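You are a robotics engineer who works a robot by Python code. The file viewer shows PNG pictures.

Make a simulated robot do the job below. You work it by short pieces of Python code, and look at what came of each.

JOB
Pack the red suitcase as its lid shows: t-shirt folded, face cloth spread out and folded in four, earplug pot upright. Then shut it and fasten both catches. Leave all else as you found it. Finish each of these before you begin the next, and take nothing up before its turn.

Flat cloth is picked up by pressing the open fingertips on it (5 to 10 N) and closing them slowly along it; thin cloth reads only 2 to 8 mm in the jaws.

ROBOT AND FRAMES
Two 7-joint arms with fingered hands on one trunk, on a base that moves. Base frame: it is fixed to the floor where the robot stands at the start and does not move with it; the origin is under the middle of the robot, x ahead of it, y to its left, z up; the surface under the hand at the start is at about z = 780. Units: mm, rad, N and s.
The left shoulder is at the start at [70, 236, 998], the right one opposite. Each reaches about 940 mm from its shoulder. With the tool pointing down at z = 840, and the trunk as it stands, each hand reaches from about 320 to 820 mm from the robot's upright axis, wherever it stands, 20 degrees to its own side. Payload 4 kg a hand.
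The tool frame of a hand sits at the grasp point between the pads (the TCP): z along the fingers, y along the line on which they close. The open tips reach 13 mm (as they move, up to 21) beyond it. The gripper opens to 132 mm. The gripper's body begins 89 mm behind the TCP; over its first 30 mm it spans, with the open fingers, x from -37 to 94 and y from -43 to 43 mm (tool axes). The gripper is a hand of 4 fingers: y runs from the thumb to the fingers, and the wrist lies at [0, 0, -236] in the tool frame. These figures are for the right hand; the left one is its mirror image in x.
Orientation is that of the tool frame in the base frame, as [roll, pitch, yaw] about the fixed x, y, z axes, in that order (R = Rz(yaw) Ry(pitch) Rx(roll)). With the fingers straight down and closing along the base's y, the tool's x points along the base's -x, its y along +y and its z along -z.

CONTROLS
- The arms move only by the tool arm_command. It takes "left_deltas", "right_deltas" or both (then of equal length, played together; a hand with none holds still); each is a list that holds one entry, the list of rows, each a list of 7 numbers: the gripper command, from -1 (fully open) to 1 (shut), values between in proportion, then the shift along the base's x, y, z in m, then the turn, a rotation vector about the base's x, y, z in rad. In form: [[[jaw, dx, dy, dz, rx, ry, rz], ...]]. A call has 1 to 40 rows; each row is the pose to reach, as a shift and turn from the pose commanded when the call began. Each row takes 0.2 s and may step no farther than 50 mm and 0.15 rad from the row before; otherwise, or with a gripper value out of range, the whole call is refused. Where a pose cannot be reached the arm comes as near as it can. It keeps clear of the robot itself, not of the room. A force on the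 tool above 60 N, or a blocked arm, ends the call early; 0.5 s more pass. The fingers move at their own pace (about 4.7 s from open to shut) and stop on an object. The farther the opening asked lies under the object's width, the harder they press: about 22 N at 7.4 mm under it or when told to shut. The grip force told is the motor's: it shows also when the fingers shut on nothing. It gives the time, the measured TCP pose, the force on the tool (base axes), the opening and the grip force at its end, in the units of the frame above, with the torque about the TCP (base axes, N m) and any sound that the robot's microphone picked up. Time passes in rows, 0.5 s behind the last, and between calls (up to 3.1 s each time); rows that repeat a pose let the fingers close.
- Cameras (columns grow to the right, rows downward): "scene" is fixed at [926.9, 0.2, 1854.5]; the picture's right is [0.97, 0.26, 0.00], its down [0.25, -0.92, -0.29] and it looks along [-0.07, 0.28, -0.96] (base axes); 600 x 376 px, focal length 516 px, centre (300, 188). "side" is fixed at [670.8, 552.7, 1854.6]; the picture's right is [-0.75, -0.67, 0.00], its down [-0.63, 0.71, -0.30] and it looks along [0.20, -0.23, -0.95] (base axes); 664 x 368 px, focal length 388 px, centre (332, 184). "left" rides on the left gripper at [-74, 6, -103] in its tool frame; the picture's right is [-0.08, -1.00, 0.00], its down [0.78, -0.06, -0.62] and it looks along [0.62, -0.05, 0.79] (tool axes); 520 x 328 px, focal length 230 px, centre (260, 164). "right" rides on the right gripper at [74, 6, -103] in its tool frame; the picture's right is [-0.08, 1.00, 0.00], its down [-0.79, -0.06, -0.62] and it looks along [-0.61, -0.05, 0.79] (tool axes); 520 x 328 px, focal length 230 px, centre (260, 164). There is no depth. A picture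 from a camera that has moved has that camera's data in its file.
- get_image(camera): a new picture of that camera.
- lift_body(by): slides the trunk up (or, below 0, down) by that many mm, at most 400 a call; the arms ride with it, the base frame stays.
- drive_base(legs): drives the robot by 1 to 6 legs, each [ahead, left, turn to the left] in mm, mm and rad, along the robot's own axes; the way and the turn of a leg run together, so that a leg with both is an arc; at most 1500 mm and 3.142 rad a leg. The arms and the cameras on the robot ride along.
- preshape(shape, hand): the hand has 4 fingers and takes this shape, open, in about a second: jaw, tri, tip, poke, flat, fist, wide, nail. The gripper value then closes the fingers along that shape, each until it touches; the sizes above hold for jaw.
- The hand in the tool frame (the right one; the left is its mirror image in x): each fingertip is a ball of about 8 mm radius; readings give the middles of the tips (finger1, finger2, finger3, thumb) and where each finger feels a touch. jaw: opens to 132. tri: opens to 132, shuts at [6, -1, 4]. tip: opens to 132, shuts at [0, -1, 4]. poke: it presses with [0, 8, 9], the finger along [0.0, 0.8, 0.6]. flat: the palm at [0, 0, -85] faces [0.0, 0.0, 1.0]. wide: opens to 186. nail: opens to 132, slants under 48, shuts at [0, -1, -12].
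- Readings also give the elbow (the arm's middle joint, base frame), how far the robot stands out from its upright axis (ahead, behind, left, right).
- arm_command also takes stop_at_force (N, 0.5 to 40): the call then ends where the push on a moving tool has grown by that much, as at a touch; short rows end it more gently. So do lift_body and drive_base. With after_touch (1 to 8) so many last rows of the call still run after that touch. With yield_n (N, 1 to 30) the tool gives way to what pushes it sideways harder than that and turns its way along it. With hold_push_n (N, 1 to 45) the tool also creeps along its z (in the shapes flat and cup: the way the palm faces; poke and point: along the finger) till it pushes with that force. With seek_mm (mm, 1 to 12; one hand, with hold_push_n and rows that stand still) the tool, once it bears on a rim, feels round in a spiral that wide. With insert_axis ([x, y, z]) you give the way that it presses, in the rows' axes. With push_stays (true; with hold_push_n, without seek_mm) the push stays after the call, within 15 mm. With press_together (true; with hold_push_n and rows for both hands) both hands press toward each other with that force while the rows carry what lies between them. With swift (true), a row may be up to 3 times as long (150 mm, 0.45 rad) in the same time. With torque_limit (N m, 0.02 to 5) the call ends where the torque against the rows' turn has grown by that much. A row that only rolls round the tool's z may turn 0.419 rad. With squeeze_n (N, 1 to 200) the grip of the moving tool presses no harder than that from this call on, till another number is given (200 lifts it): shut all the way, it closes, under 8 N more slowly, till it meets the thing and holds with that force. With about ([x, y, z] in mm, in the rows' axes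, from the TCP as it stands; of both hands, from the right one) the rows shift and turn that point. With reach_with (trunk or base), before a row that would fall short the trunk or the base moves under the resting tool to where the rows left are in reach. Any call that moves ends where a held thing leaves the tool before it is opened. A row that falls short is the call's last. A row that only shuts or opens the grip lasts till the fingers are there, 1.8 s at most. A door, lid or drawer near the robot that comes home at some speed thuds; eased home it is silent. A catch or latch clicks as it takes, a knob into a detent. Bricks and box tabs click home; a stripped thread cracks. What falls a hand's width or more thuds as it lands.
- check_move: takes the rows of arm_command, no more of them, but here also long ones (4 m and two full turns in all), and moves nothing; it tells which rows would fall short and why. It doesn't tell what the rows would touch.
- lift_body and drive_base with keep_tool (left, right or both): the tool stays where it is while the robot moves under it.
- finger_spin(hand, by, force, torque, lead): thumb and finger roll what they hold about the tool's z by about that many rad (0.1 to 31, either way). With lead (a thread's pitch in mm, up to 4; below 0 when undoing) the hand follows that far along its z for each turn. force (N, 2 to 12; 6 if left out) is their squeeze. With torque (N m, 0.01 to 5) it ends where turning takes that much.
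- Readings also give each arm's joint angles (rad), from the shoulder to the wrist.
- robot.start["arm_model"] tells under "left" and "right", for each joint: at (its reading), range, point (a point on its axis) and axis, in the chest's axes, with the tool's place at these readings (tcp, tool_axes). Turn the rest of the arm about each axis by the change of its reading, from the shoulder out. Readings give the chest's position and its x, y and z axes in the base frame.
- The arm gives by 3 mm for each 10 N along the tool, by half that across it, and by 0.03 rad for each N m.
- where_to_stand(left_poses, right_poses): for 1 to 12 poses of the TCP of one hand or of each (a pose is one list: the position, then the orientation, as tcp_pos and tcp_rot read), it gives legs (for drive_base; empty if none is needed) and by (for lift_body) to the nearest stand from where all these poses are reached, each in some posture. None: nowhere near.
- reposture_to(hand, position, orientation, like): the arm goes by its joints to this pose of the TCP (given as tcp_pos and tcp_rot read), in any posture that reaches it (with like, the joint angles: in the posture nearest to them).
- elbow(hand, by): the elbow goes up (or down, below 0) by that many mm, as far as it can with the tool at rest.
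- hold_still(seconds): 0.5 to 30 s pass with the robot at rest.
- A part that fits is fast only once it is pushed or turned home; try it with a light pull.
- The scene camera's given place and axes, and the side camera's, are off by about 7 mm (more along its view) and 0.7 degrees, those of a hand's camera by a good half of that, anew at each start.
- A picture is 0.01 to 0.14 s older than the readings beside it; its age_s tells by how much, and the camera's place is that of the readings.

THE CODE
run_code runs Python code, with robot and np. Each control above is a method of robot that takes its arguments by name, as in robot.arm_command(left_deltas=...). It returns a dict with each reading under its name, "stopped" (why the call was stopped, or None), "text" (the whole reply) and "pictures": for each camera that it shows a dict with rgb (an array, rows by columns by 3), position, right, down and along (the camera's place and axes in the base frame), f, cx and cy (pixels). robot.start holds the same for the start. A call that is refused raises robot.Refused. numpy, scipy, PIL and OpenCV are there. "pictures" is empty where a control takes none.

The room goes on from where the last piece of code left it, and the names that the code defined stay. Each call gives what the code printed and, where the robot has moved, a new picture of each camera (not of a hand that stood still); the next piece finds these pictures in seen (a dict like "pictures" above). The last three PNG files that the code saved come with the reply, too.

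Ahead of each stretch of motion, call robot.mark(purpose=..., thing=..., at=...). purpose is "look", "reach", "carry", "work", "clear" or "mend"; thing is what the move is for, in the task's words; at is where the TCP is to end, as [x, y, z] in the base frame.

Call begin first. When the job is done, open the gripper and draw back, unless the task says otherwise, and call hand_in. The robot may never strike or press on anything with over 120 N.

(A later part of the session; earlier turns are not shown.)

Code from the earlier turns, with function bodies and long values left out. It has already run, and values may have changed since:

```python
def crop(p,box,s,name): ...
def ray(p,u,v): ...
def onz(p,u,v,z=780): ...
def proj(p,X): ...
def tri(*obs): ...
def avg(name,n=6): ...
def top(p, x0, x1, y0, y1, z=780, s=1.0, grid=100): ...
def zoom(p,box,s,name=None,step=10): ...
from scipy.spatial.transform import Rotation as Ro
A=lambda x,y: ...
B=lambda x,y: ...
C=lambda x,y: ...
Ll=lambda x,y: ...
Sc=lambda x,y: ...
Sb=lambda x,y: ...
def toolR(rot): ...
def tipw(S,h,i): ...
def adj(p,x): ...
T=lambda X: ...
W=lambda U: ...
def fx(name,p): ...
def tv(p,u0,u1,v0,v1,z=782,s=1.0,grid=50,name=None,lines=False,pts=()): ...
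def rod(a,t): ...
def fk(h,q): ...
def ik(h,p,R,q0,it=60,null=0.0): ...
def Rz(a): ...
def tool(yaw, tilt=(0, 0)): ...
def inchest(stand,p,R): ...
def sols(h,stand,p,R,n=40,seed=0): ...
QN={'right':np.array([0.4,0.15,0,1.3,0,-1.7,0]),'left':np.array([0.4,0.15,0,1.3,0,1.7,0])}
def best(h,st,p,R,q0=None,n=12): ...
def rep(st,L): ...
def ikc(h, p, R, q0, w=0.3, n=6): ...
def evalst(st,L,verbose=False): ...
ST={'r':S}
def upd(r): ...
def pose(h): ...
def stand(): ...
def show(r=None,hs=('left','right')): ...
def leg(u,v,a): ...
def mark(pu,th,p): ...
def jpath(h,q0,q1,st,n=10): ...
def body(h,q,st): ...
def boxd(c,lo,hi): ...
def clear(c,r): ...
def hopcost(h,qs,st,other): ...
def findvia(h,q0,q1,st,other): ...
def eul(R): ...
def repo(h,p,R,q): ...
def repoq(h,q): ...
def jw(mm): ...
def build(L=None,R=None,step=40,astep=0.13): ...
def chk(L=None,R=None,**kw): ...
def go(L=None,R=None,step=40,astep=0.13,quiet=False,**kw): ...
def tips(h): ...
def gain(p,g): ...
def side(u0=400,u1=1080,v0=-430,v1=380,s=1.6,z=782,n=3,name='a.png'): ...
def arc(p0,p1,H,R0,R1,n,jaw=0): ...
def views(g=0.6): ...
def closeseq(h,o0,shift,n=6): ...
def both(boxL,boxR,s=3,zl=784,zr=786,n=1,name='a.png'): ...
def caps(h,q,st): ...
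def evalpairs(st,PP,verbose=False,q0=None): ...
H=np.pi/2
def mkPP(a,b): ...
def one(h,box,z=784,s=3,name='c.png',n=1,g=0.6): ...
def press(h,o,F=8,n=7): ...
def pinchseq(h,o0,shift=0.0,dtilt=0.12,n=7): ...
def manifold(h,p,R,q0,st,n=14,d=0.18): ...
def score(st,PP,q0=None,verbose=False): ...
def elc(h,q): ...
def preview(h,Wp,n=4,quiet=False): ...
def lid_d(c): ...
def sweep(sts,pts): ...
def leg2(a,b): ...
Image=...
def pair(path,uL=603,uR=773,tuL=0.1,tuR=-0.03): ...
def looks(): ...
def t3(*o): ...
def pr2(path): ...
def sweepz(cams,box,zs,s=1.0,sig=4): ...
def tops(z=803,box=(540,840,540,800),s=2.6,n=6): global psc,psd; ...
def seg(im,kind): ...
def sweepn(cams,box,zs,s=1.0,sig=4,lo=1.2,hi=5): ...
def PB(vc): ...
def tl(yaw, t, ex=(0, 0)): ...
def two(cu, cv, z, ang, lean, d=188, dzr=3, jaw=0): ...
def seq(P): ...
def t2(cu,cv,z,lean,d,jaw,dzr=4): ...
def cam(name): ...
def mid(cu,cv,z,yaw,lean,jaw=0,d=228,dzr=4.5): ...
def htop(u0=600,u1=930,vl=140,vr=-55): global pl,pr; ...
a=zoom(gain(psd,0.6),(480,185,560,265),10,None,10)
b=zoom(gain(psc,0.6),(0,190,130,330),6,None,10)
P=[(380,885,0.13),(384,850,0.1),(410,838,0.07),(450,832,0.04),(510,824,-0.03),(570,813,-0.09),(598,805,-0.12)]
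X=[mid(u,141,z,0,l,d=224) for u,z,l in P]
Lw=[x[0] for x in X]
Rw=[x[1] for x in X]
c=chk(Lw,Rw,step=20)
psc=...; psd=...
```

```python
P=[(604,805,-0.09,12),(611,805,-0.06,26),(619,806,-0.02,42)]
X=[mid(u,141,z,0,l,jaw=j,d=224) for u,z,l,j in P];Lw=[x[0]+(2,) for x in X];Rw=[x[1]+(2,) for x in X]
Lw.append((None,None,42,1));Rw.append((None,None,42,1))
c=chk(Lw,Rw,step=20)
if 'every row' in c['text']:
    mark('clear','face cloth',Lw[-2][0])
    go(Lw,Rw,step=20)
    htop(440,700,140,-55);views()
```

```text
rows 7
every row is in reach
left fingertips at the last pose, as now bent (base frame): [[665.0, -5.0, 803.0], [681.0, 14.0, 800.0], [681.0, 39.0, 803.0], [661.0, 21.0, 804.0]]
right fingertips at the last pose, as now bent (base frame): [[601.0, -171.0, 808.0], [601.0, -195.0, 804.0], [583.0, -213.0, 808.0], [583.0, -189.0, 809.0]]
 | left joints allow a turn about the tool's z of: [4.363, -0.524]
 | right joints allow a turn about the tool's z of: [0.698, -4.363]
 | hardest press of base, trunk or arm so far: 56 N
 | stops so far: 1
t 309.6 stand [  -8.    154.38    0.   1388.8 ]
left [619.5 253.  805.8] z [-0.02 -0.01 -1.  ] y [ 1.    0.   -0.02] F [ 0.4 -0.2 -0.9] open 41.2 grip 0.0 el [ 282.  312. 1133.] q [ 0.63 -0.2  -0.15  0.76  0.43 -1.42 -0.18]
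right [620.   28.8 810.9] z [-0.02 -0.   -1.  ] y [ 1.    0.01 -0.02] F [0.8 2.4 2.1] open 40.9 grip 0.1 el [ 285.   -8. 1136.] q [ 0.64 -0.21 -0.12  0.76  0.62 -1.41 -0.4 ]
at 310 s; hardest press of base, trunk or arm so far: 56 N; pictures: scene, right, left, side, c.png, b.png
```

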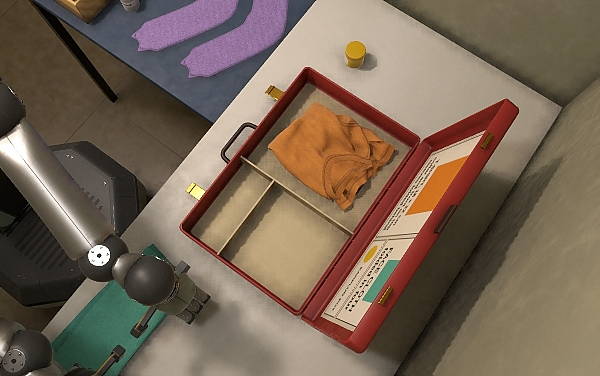

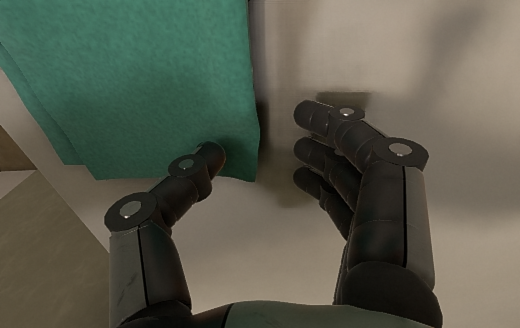

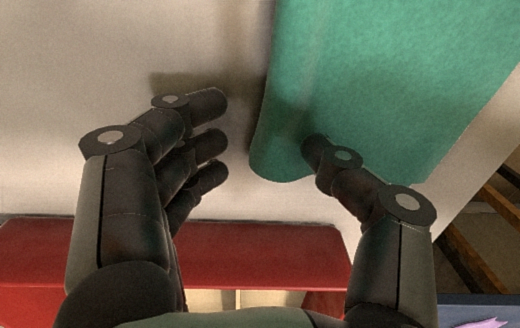

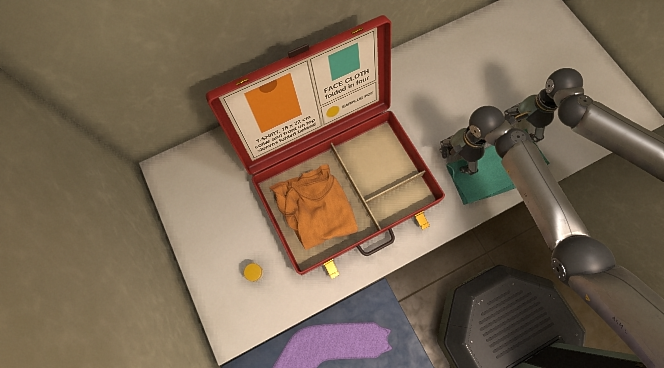

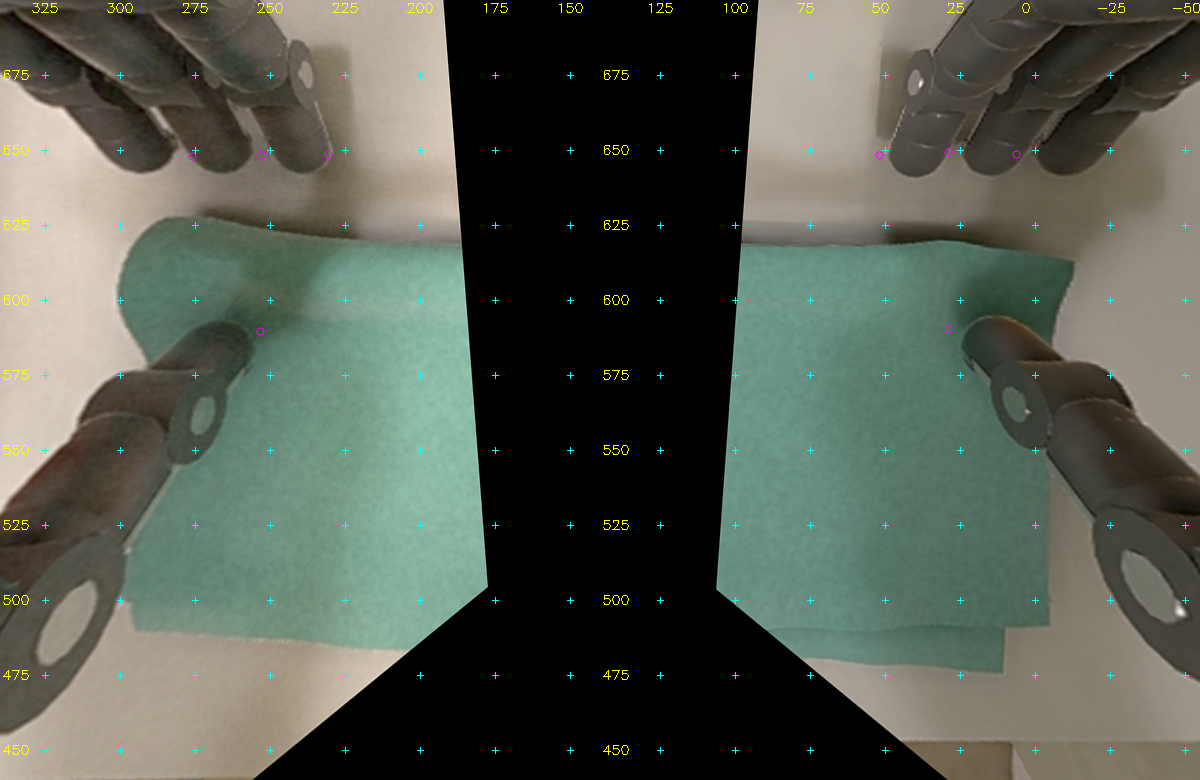

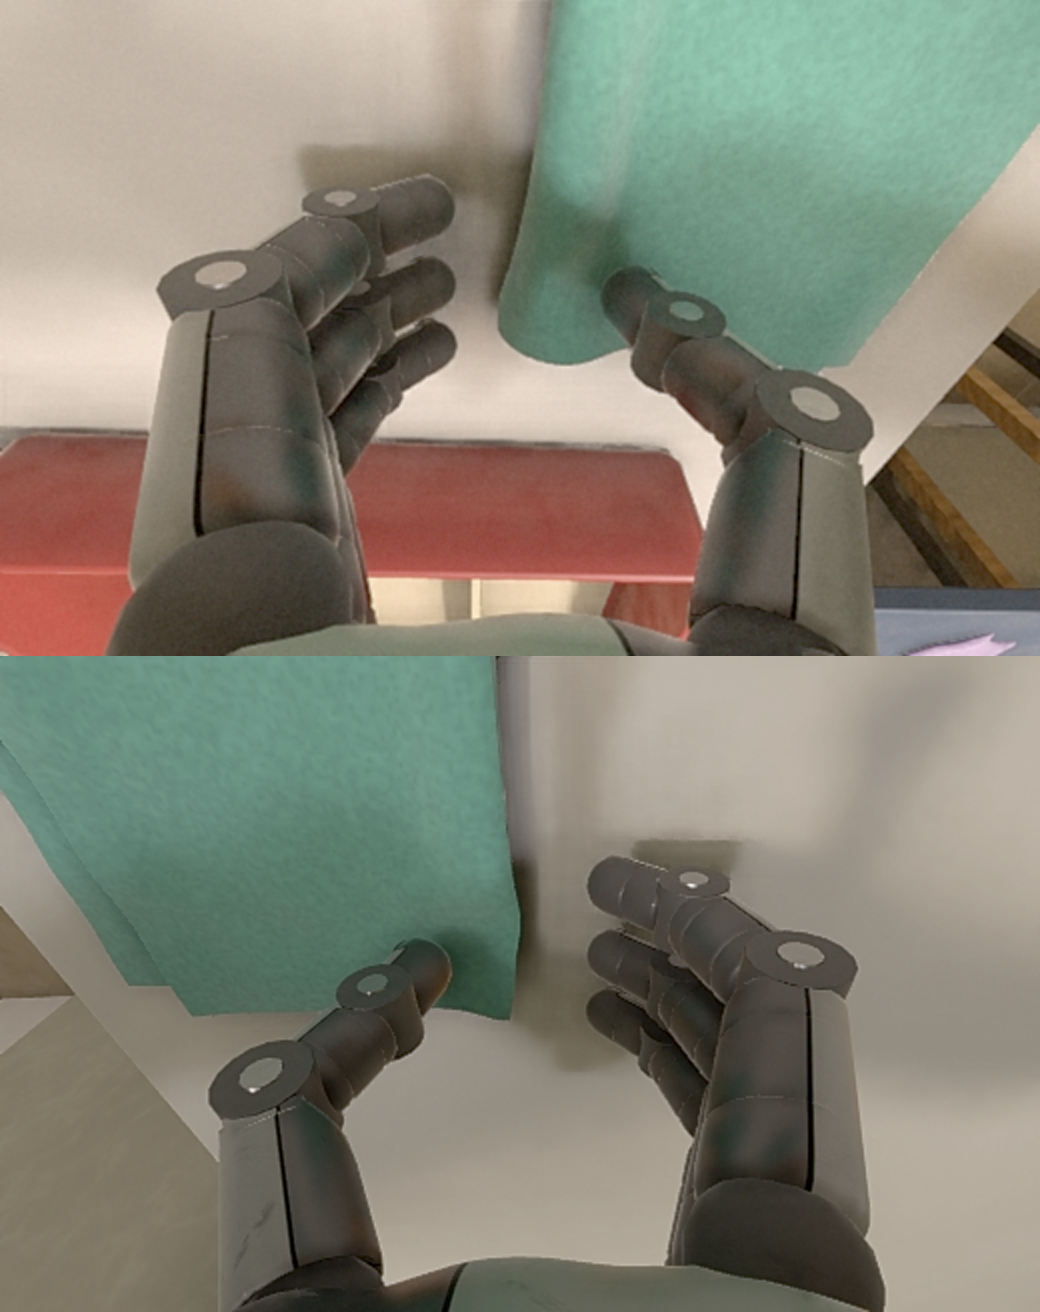

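```python
Qp=tl(H-0.04,0.03)
Lw=[([620,254,826],tl(0,0.04),42),([642,258,828],tl(0,0.12),42),([643,258,800],tl(0,0.13),42)]
print(preview('left',Lw))
Rw=[([615,35,850],tl(0.2,0.02),50),([580,100,860],tl(0.9,0.03),50),([552,143,835],Qp,50),([552,143,800],Qp,50),([552,143,930],Qp,50)]
print(preview('right',Rw))
PP=[(None,([733,300,900],tl(H,0.1))),(None,([733,400,860],tl(H,0))),(None,([733,500,808],tl(H,-0.05)))]
for st in [(310,256,0.93,1389),(270,256,0.6,1389),(230,256,0.45,1389),(200,256,0.45,1389),(310,256,0.7,1389)]:
    print(st,score(st,[(None,([552,143,800],Qp))]),score(st,PP,verbose=True))
print(QN)
```

```text
left [620. 254. 826.] True [ 0.57 -0.19 -0.21  0.9   0.48 -1.45 -0.2 ] el [ 268.  316. 1120.] chest [ 276.  162. -269.]
left [642. 258. 828.] True [ 0.57 -0.2  -0.18  0.9   0.45 -1.36 -0.2 ] el [ 270.  316. 1122.] chest [ 278.  161. -267.]
left [643. 258. 800.] True [ 0.59 -0.21 -0.13  0.79  0.41 -1.25 -0.18] el [ 274.  313. 1126.] chest [ 282.  158. -263.]
265
right [615.  35. 850.] True [ 0.56 -0.16 -0.24  0.99  0.63 -1.55 -0.55] el [ 268.  -19. 1117.] chest [ 275. -173. -272.]
right [580. 100. 860.] True [ 0.46 -0.17 -0.35  1.17  0.38 -1.64 -0.89] el [ 236.  -13. 1097.] chest [ 244. -168. -292.]
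right [552. 143. 835.] True [ 0.4  -0.2  -0.37  1.16  0.1  -1.59 -1.22] el [ 220.   -3. 1090.] chest [ 228. -158. -299.]
right [552. 143. 800.] True [ 0.41 -0.21 -0.36  1.04  0.1  -1.49 -1.22] el [ 223.   -0. 1092.] chest [ 231. -155. -297.]
right [552. 143. 930.] True [ 0.43 -0.19 -0.4   1.39  0.12 -1.85 -1.21] el [ 229.   -5. 1094.] chest [ 237. -160. -295.]
219
   right [733 300 900] [-0.43 -0.23  0.36  2.33  0.15 -1.81 -1.21] el [ 417.  119. 1066.]
   right [733 400 860] [-0.25 -0.05  0.09  2.05 -0.1  -1.8  -0.64] el [ 497.  133. 1045.]
   right [733 500 808] [ 0.01 -0.   -0.09  1.65 -0.2  -1.71 -0.35] el [ 558.  198. 1042.]
(310, 256, 0.93, 1389) -0.12 -0.03
   right [733 300 900] [-0.14 -0.17  0.16  2.07 -0.18 -1.87 -0.98] el [ 416.  134. 1045.]
   right [733 400 860] [ 0.05 -0.07 -0.13  1.74 -0.28 -1.81 -0.56] el [ 483.  149. 1045.]
   right [733 500 808] [ 0.3  -0.1  -0.34  1.27 -0.29 -1.63 -0.33] el [ 544.  209. 1070.]
(270, 256, 0.6, 1389) 0.04 0.03
   right [733 300 900] [ 0.05 -0.17  0.09  1.86 -0.3  -1.87 -0.93] el [ 412.  145. 1049.]
   right [733 400 860] [ 0.23 -0.12 -0.2   1.51 -0.35 -1.77 -0.55] el [ 471.  161. 1061.]
   right [733 500 808] [ 0.5  -0.19 -0.41  0.95 -0.31 -1.52 -0.36] el [ 531.  224. 1107.]
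(230, 256, 0.45, 1389) 0.05 0.01
   right [733 300 900] [ 0.13 -0.17  0.15  1.77 -0.34 -1.86 -0.93] el [ 407.  155. 1053.]
   right [733 400 860] [ 0.3  -0.11 -0.15  1.41 -0.38 -1.74 -0.57] el [ 463.  169. 1069.]
   right [733 500 808] [ 0.59 -0.19 -0.38  0.82 -0.3  -1.47 -0.4 ] el [ 523.  234. 1125.]
(200, 256, 0.45, 1389) 0.02 0.01
   right [733 300 900] [-0.31 -0.17  0.16  2.22 -0.09 -1.84 -1.  ] el [ 424.  112. 1052.]
   right [733 400 860] [-0.09 -0.04 -0.12  1.9  -0.22 -1.82 -0.54] el [ 502.  131. 1041.]
   right [733 500 808] [ 0.17 -0.06 -0.31  1.46 -0.26 -1.68 -0.3 ] el [ 562.  197. 1053.]
(310, 256, 0.7, 1389) 0.11 0.03
{'right': array([ 0.4 ,  0.15,  0.  ,  1.3 ,  0.  , -1.7 ,  0.  ]), 'left': array([ 0.4 ,  0.05, -0.3 ,  1.3 ,  0.  , -1.7 ,  0.  ])}
at 310 s; hardest press of base, trunk or arm so far: 56 N; pictures: none, as the robot has not moved
```

```python
Lw=[([616,252,828],tl(0,-0.02),42),([590,250,828],tl(0,-0.04),42),([589,250,808],tl(0,-0.04),42)]
Rw=[([618,29,830],tl(0,0.0),46),([612,29,845],tl(0.05,0.02),50),([606,29,855],tl(0.1,0.02),50)]
c=chk(Lw,Rw,step=25)
if 'every row' in c['text']:
    mark('work','face cloth',[589,250,795])
    go(Lw,Rw,step=25,quiet=True)
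    r=go([([589,250,791],None,42,5)],stop_at_force=4)
    htop(440,700,140,-55)
```

```text
rows 4
every row is in reach
left fingertips at the last pose, as now bent (base frame): [[658.0, -5.0, 802.0], [666.0, 16.0, 802.0], [674.0, 38.0, 802.0], [611.0, 37.0, 805.0]]
right fingertips at the last pose, as now bent (base frame): [[610.0, -171.0, 850.0], [605.0, -194.0, 851.0], [598.0, -216.0, 851.0], [548.0, -178.0, 850.0]]
STOPPED stopped in row 5 (left hand): the force on the tool changed by as much as was asked; the commanded pose now lies on the row's line, as far along as the tool got
 | left joints allow a turn about the tool's z of: [5.76, -0.349]
 | hardest press of base, trunk or arm so far: 56 N
 | stops so far: 1
 | stopped in row 5 (left hand): the force on the tool changed by as much as was asked; the commanded pose now lies on the row's line, as far along as the tool got
t 312.4 stand [  -8.    154.38    0.   1388.9 ]
left [590.6 249.9 797.6] z [-0.04  0.01 -1.  ] y [ 1.   -0.   -0.04] F [-0.1  0.2  2.6] open 41.9 grip 0.0 el [ 257.  315. 1112.] q [ 0.53 -0.19 -0.22  0.89  0.48 -1.47 -0.19]
at 312 s; hardest press of base, trunk or arm so far: 56 N; pictures: scene, right, left, side, c.png
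```

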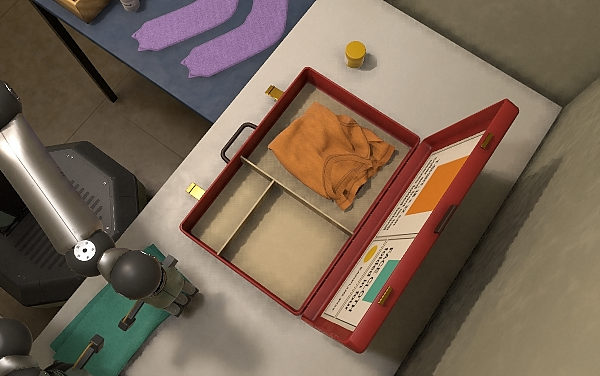

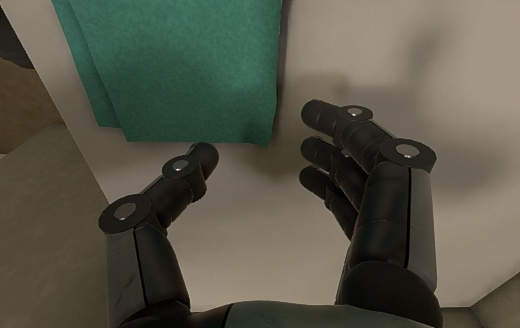

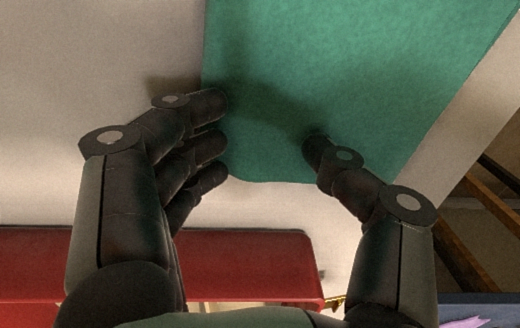

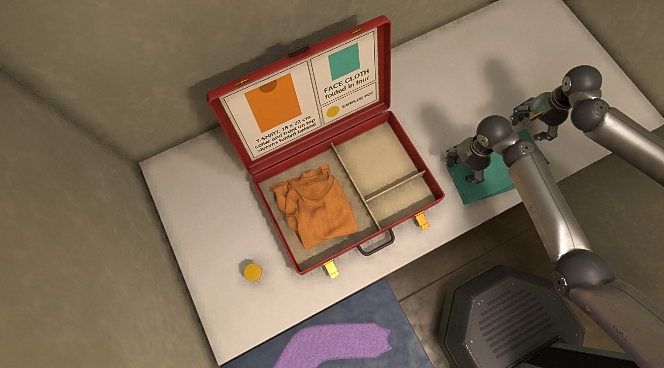

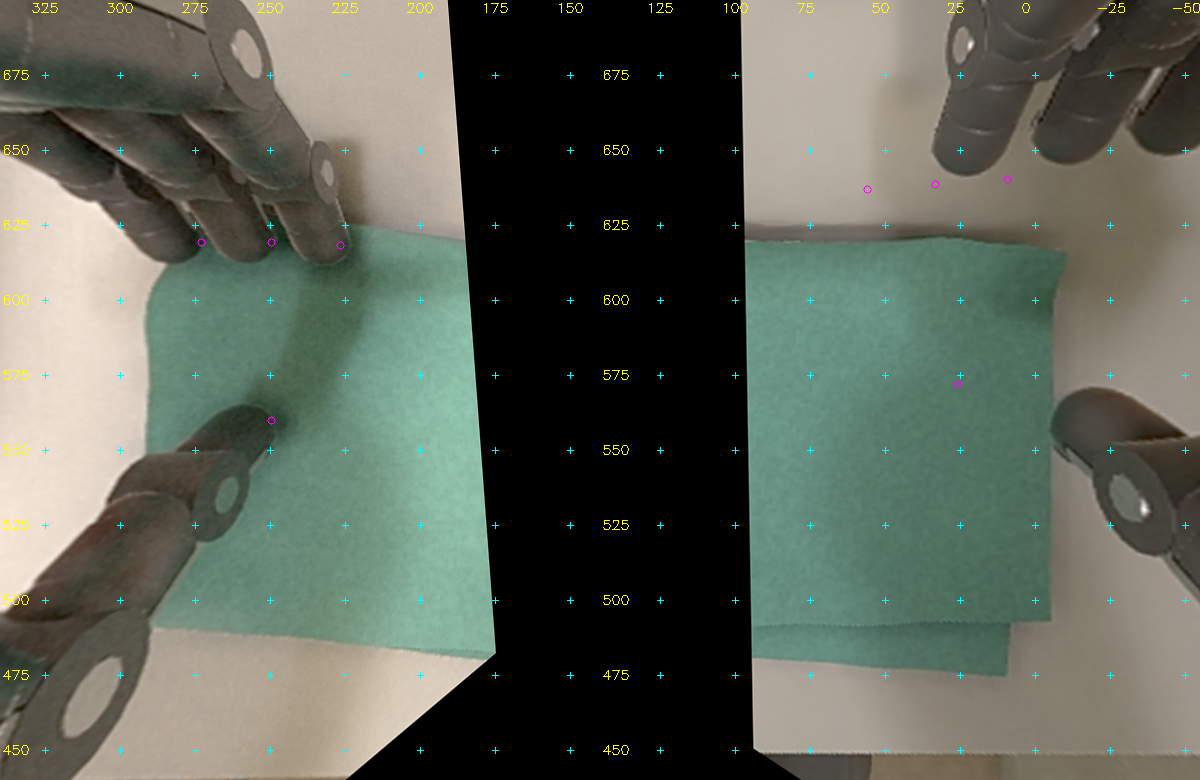

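```python
Lw=[([585,256,850],tl(0,0.03),42),([520,345,935],tl(0,0.15),60),([410,480,1000],tl(0,0.4),80)]
Rw=[([600,38,860],tl(0.3,0.02),52),([578,85,866],tl(0.9,0.03),54),([552,143,850],Qp,54)]
print(preview('left',Lw));print(preview('right',Rw))
c=chk(Lw,Rw)
if 'every row' in c['text']:
    mark('reach','face cloth',Rw[-1][0])
    go(Lw,Rw)
    psd=fx('side',avg('side',8));psc=fx('scene',avg('scene',8))
    ims=[tv(gain(x,0.7),420,680,-40,340,z=784,s=2.4,grid=25) for x in (psc,psd)];Image.fromarray(np.hstack(ims)).save('a.png')
    pr=one('right',(420,680,-40,340),z=786,n=3)
```

```text
left [585. 256. 850.] True [ 0.45 -0.13 -0.32  1.16  0.55 -1.61 -0.21] el [ 236.  335. 1094.] chest [ 244.  180. -295.]
left [520. 345. 935.] True [ 0.23  0.15 -0.37  1.8   0.63 -1.87 -0.25] el [ 165.  431. 1061.] chest [ 174.  277. -328.]
left [ 410.  480. 1000.] True [-0.2   0.19  0.04  2.36  0.78 -1.83 -0.7 ] el [  22.  454. 1049.] chest [  30.  300. -340.]
244
right [600.  38. 860.] True [ 0.51 -0.13 -0.29  1.11  0.63 -1.62 -0.61] el [ 253.  -28. 1104.] chest [ 261. -183. -284.]
right [578.  85. 866.] True [ 0.44 -0.14 -0.34  1.22  0.39 -1.67 -0.92] el [ 233.  -22. 1093.] chest [ 241. -176. -296.]
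right [552. 143. 850.] True [ 0.4  -0.19 -0.38  1.2   0.13 -1.64 -1.23] el [ 220.   -4. 1090.] chest [ 228. -158. -299.]
219
rows 12
every row is in reach
left fingertips at the last pose, as now bent (base frame): [[569.0, 274.0, 1006.0], [578.0, 296.0, 1006.0], [586.0, 317.0, 1006.0], [526.0, 315.0, 984.0]]
right fingertips at the last pose, as now bent (base frame): [[558.0, -21.0, 846.0], [579.0, -30.0, 846.0], [600.0, -40.0, 846.0], [553.0, -91.0, 845.0]]
STOPPED stopped in row 12 (right hand): the arm was blocked (arm near the robot's body); the commanded pose is now the measured one
 | left joints allow a turn about the tool's z of: [2.793, -3.665]
 | right joints allow a turn about the tool's z of: [0.175, -4.712]
 | hardest press of base, trunk or arm so far: 56 N
 | stops so far: 2
 | stopped in row 12 (right hand): the arm was blocked (arm near the robot's body); the commanded pose is now the measured one
t 316.2 stand [  -8.    154.38    0.   1388.7 ]
left [452.6 428.5 974.2] z [ 0.3  -0.01 -0.96] y [ 0.96 -0.    0.3 ] F [-0.3 -1.7 -0.2] open 78.1 grip 0.0 el [  68.  464. 1049.] q [-0.06  0.23 -0.14  2.2   0.66 -1.85 -0.43]
right [564.5 120.1 856.3] z [ 0.    0.02 -1.  ] y [0.29 0.96 0.02] F [0.3 0.6 0.1] open 53.6 grip 0.0 el [ 227.   -9. 1093.] q [ 0.43 -0.18 -0.4   1.2   0.39 -1.66 -1.23]
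at 316 s; hardest press of base, trunk or arm so far: 56 N; pictures: scene, right, left, side, a.png, c.png
```

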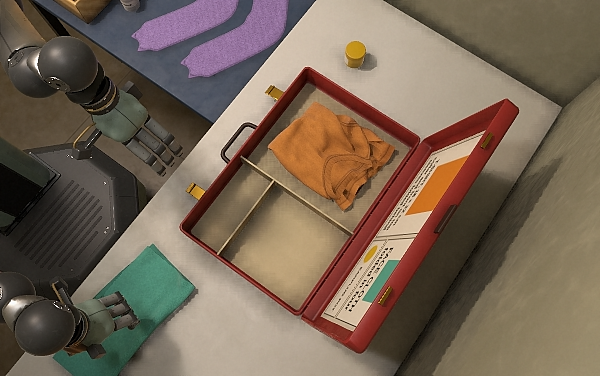

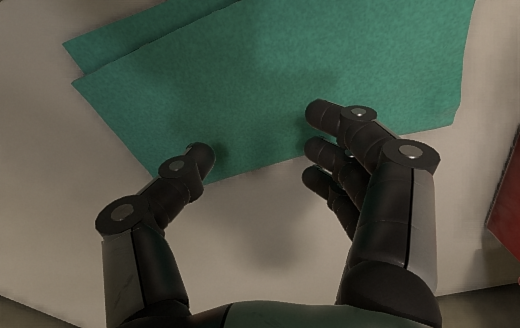

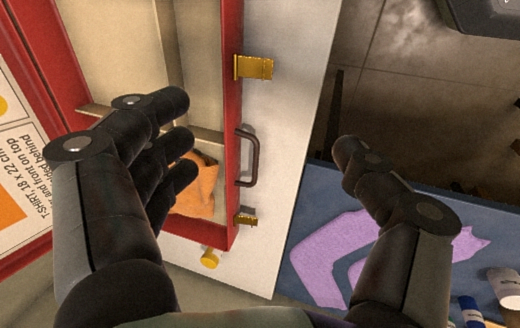

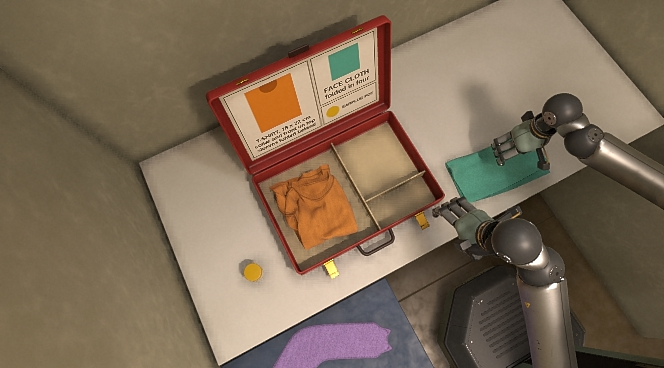

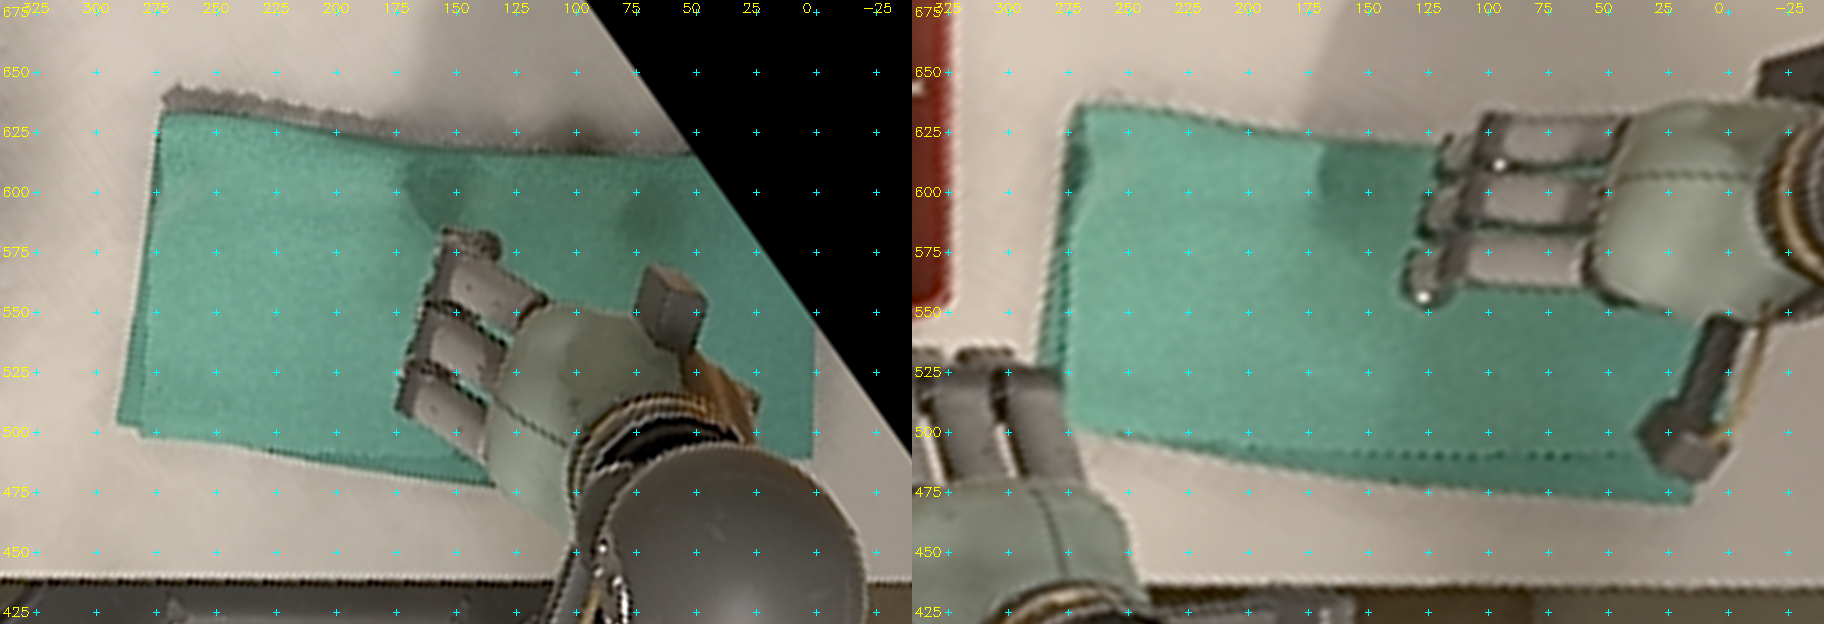

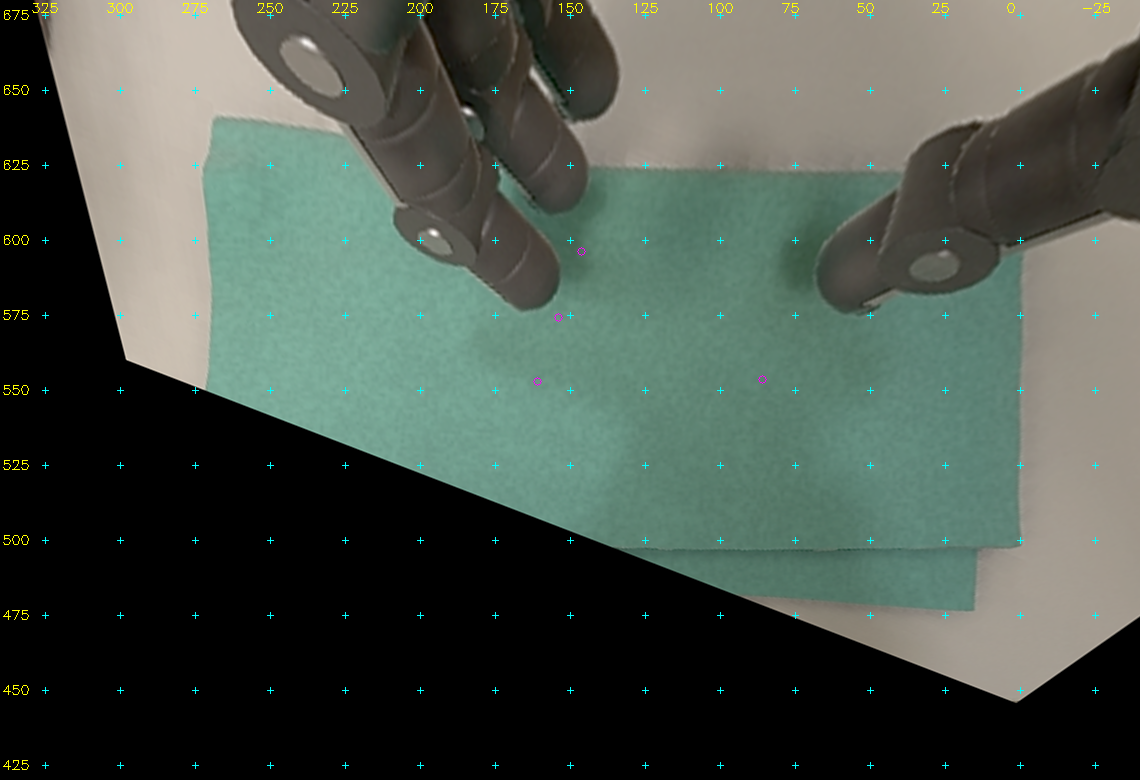

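```python
def simpath(h,steps,q=None,n=6):
    # steps: list of (stand,(p,R)); interpolates both
    q=np.array(ST['r'][h+'_joint angles']) if q is None else q;s0=np.array(stand());p0,R0=pose(h)
    for st,(p,R) in steps:
        st=np.array(st,float);p=np.array(p,float);rv=Ro.from_matrix(R@R0.T).as_rotvec();allok=True
        for s in np.arange(1,n+1)/n:
            pc,Rc=inchest(s0+(st-s0)*s,p0+(p-p0)*s,Ro.from_rotvec(rv*s).as_matrix()@R0);q,ok=ik(h,pc,Rc,q);allok&=ok
        print(st,p.round(),allok,q,'chest el',elc(h,q).round(),'hand',pc.round())
        s0,p0,R0=st,p,R
    return q
p0,R0=pose('right')
for A,B in [((120,256,0.25,1389),(320,256,0.75,1389)),((143,256,0.4,1389),(310,256,0.8,1389))]:
    simpath('right',[(A,(p0,R0)),(A,([552,143,800],Qp)),(A,([552,143,930],Qp)),(B,([733,290,930],tl(H,0.1))),(B,([733,300,880],tl(H,0.1))),(B,([733,420,850],tl(H,0))),(B,([733,500,806],tl(H,0)))]);print()
```

```text
[ 120.    256.      0.25 1389.  ] [564. 120. 856.] True [-0.15  0.12 -0.16  1.96  0.51 -1.81 -1.35] chest el [  47. -274. -346.] hand [ 397. -242. -533.]
[ 120.    256.      0.25 1389.  ] [552. 143. 800.] True [-0.19  0.03 -0.14  1.83  0.42 -1.64 -1.56] chest el [  34. -242. -347.] hand [ 391. -216. -589.]
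[ 120.    256.      0.25 1389.  ] [552. 143. 930.] True [-0.13  0.08 -0.13  2.15  0.21 -2.01 -1.33] chest el [  54. -260. -348.] hand [ 391. -216. -459.]
[ 320.    256.      0.75 1389.  ] [733. 290. 930.] True [-0.37  0.05  0.01  2.34  0.36 -1.93 -1.15] chest el [ -29. -256. -335.] hand [ 325. -257. -459.]
[ 320.    256.      0.75 1389.  ] [733. 300. 880.] True [-0.39  0.    0.    2.21  0.38 -1.78 -1.19] chest el [ -34. -238. -334.] hand [ 332. -249. -509.]
[ 320.    256.      0.75 1389.  ] [733. 420. 850.] True [-0.07  0.1  -0.34  1.88  0.33 -1.79 -0.8 ] chest el [  74. -261. -348.] hand [ 414. -162. -539.]
[ 320.    256.      0.75 1389.  ] [733. 500. 806.] True [ 0.1  -0.01 -0.4   1.55  0.33 -1.65 -0.74] chest el [ 131. -219. -342.] hand [ 469. -103. -583.]

[ 143.   256.     0.4 1389. ] [564. 120. 856.] True [-0.33  0.12 -0.03  2.1   0.59 -1.79 -1.4 ] chest el [ -15. -276. -337.] hand [ 335. -289. -533.]
[ 143.   256.     0.4 1389. ] [552. 143. 800.] True [-0.35 -0.   -0.01  1.96  0.51 -1.61 -1.63] chest el [ -21. -236. -337.] hand [ 333. -263. -589.]
[ 143.   256.     0.4 1389. ] [552. 143. 930.] True [-0.3   0.22 -0.11  2.29  0.5  -2.   -1.41] chest el [  -3. -309. -334.] hand [ 333. -263. -459.]
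[ 310.   256.     0.8 1389. ] [733. 290. 930.] True [-0.38  0.17 -0.03  2.34  0.62 -1.94 -1.25] chest el [ -30. -296. -330.] hand [ 319. -280. -459.]
[ 310.   256.     0.8 1389. ] [733. 300. 880.] True [-0.38  0.09 -0.03  2.21  0.65 -1.79 -1.34] chest el [ -32. -266. -333.] hand [ 326. -273. -509.]
[ 310.   256.     0.8 1389. ] [733. 420. 850.] True [-0.06  0.16 -0.36  1.88  0.57 -1.81 -0.96] chest el [  77. -281. -346.] hand [ 412. -189. -539.]
[ 310.   256.     0.8 1389. ] [733. 500. 806.] True [ 0.1   0.01 -0.39  1.55  0.56 -1.66 -0.93] chest el [ 132. -227. -343.] hand [ 470. -133. -583.]
at 316 s; hardest press of base, trunk or arm so far: 56 N; pictures: none, as the robot has not moved
```

```python
mark('reach','face cloth',[554,140,803])
r=upd(robot.drive_base(legs=[leg(120,256,0.25)],keep_tool='right'));show(r)
Qp=tl(H-0.06,0.03)
Rw=[([555,139,832],Qp,52),([554,140,808],Qp,52)]
print(preview('right',Rw))
c=chk(None,Rw,step=25)
if 'every row' in c['text']:
    go(None,Rw,step=25)
    psd=fx('side',avg('side',6));psc=fx('scene',avg('scene',6))
    ims=[tv(gain(x,0.7),420,680,-40,340,z=784,s=2.4,grid=25) for x in (psc,psd)];Image.fromarray(np.hstack(ims)).save('a.png')
    pr=one('right',(420,680,-40,340),z=787,n=3)
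```

```text
| hardest press of base, trunk or arm so far: 56 N
 | stops so far: 2
t 320.6 stand [ 113.79  254.07    0.25 1388.4 ]
left [493.  635.1 975. ] z [ 0.29  0.07 -0.95] y [0.93 0.24 0.3 ] F [ 0.3 -1.3 -0.3] open 78.1 grip 0.2 el [ 115.  575. 1049.] q [-0.06  0.24 -0.14  2.2   0.66 -1.85 -0.42]
right [558.5 120.  857.4] z [ 0.01  0.03 -1.  ] y [0.29 0.96 0.03] F [0.6 1.3 0.5] open 53.6 grip 0.0 el [ 225.    1. 1042.] q [-0.15  0.12 -0.16  1.97  0.51 -1.81 -1.35]
right [555. 139. 832.] True [-0.16  0.07 -0.16  1.9   0.43 -1.73 -1.51] el [ 220.   18. 1041.] chest [  45. -255. -348.]
right [554. 140. 808.] True [-0.16  0.04 -0.14  1.83  0.42 -1.66 -1.54] el [ 215.   27. 1041.] chest [  43. -245. -348.]
245
rows 3
every row is in reach
right fingertips at the last pose, as now bent (base frame): [[561.0, -22.0, 803.0], [582.0, -32.0, 803.0], [603.0, -42.0, 803.0], [553.0, -97.0, 802.0]]
 | right joints allow a turn about the tool's z of: [5.236, -2.269]
 | hardest press of base, trunk or arm so far: 56 N
 | stops so far: 2
t 321.7 stand [ 113.79  254.07    0.25 1388.5 ]
right [553.6 140.1 807.4] z [-0.01  0.03 -1.  ] y [0.06 1.   0.03] F [0.4 1.1 0.1] open 52.1 grip 0.1 el [ 213.   29. 1041.] q [-0.17  0.03 -0.13  1.84  0.41 -1.67 -1.54]
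at 322 s; hardest press of base, trunk or arm so far: 56 N; pictures: scene, right, left, side, a.png, c.png
```

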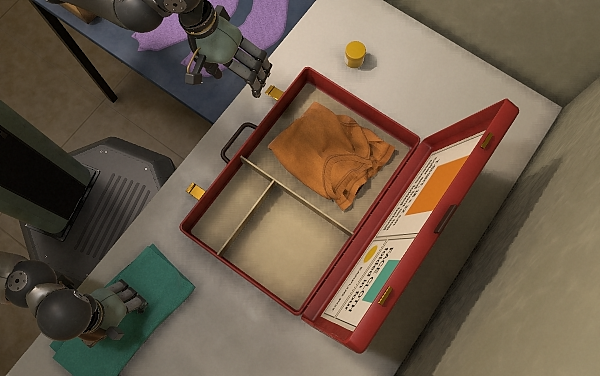

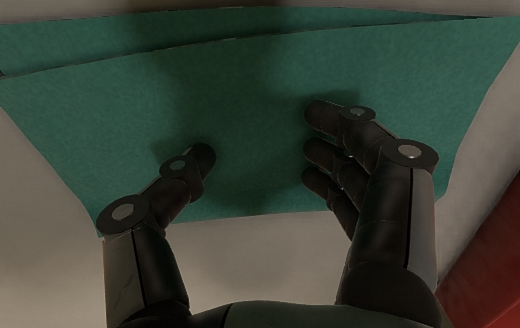

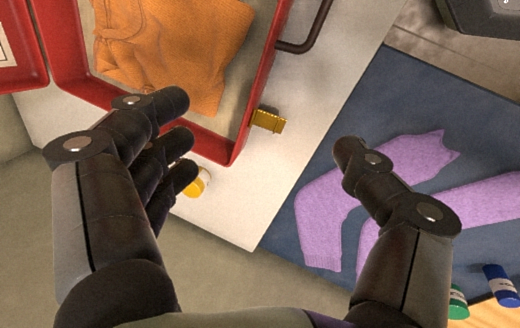

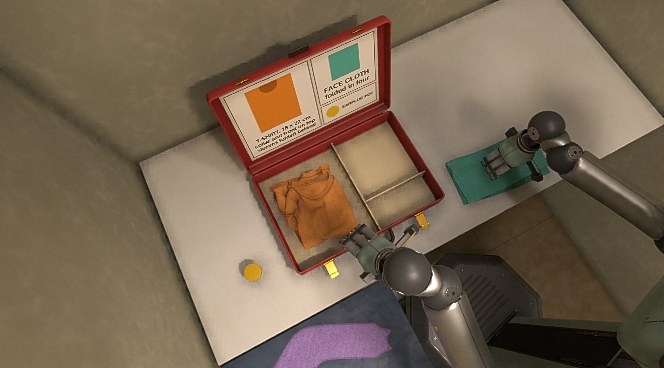

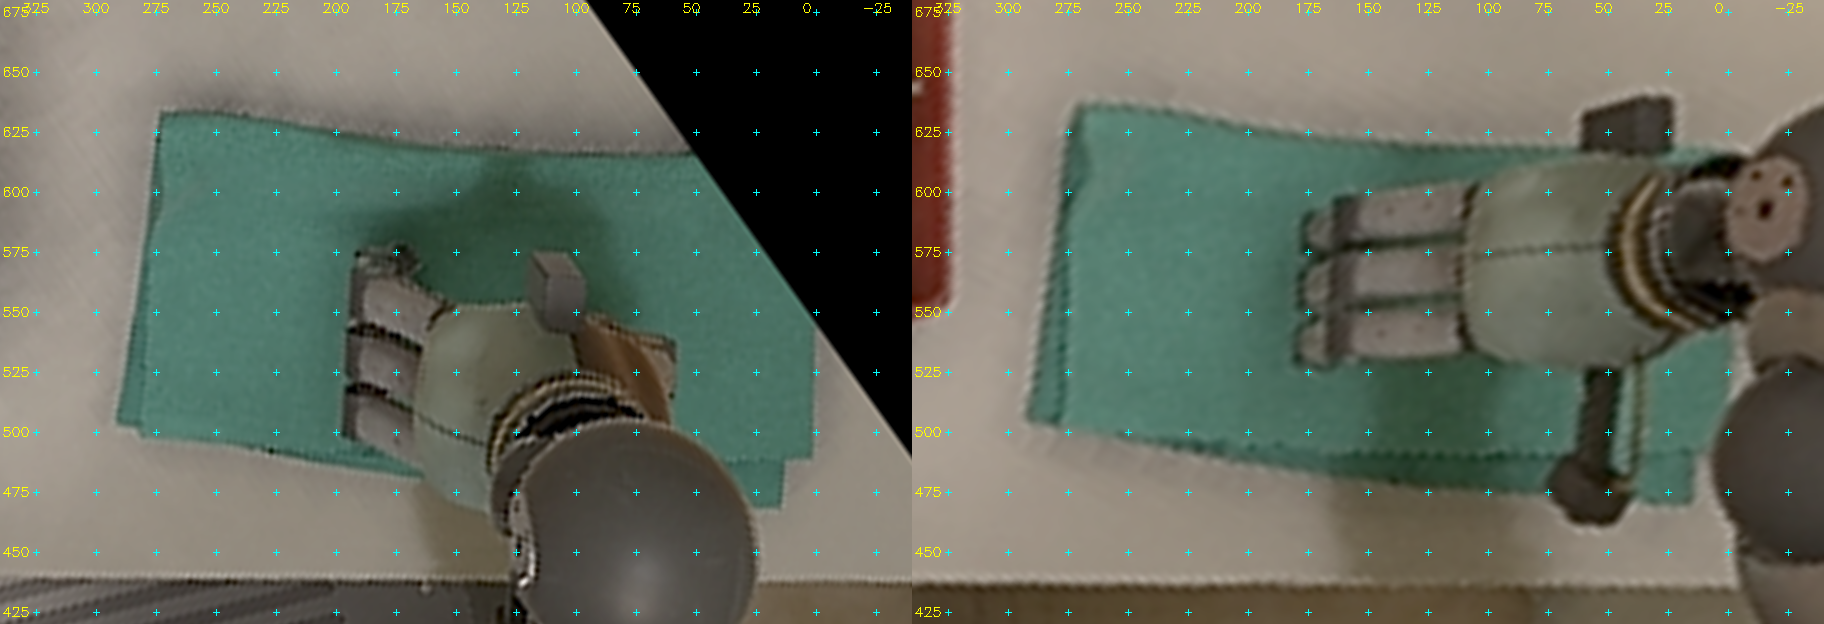

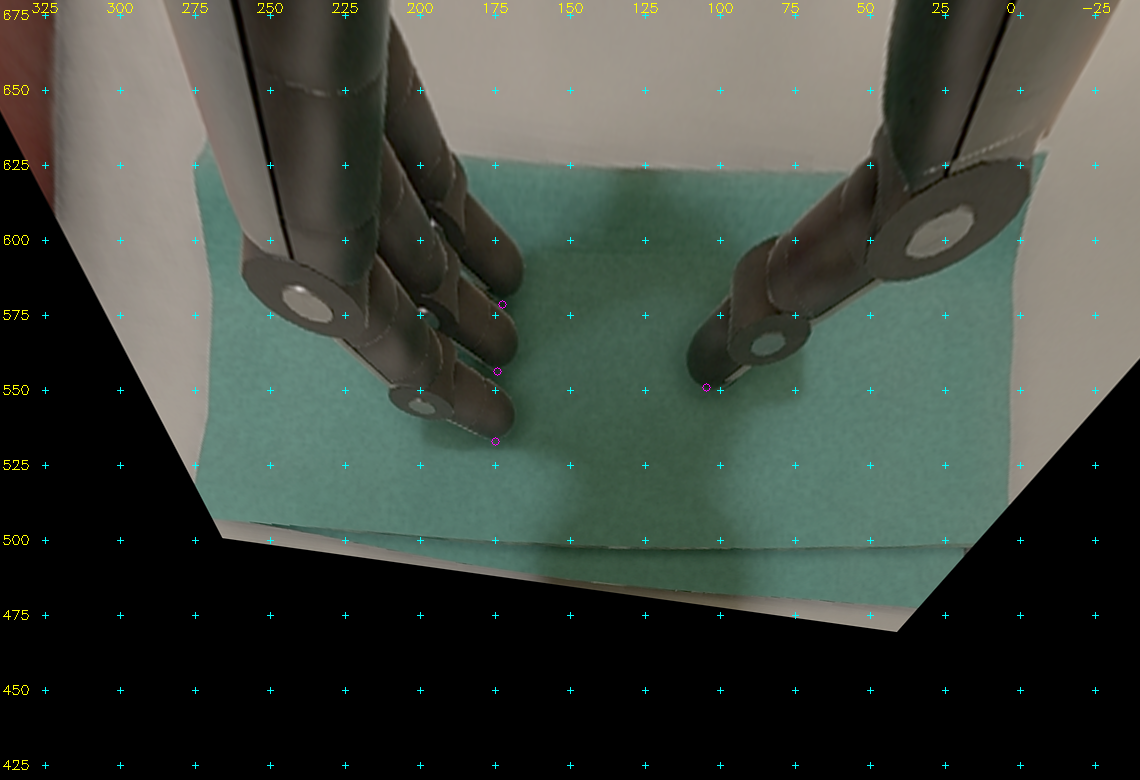

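```python
mark('reach','face cloth',[554,140,799])
go(None,[([554,140,803],Qp,52)],quiet=True)
r=press('right',52,8,6)
r=go(None,pinchseq('right',52,0,0.08,10),hold_push_n=7,squeeze_n=14)
pr=avg('right',3);Image.fromarray(zoom(gain(pr,0.55),(0,0,520,328),2,None,1000)).save('b.png')
psd=fx('side',avg('side',6));psc=fx('scene',avg('scene',6))
ims=[tv(gain(x,0.7),420,680,-40,340,z=784,s=2.4,grid=25) for x in (psc,psd)];Image.fromarray(np.hstack(ims)).save('a.png')
```

```text
| right joints allow a turn about the tool's z of: [5.236, -2.793]
 | hardest press of base, trunk or arm so far: 56 N
 | stops so far: 2
t 323.7 stand [ 113.7   254.04    0.25 1388.3 ]
right [554.5 140.  799.3] z [ 0.01  0.03 -1.  ] y [0.06 1.   0.03] F [-1.1  0.2  7.6] open 51.8 grip 0.0 el [ 212.   31. 1041.] q [-0.17  0.03 -0.13  1.82  0.41 -1.63 -1.54]
 | right joints allow a turn about the tool's z of: [5.411, -1.92]
 | hardest press of base, trunk or arm so far: 56 N
 | stops so far: 2
t 326.8 stand [ 113.79  254.07    0.25 1388.3 ]
right [554.9 141.3 796.9] z [ 0.02  0.11 -0.99] y [0.06 0.99 0.11] F [0.2 1.1 8.2] open 13.9 grip 14.2 el [ 197.   66. 1043.] q [-0.19 -0.1   0.02  1.83  0.36 -1.6  -1.67]
at 327 s; hardest press of base, trunk or arm so far: 56 N; pictures: scene, right, side, b.png, a.png
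```

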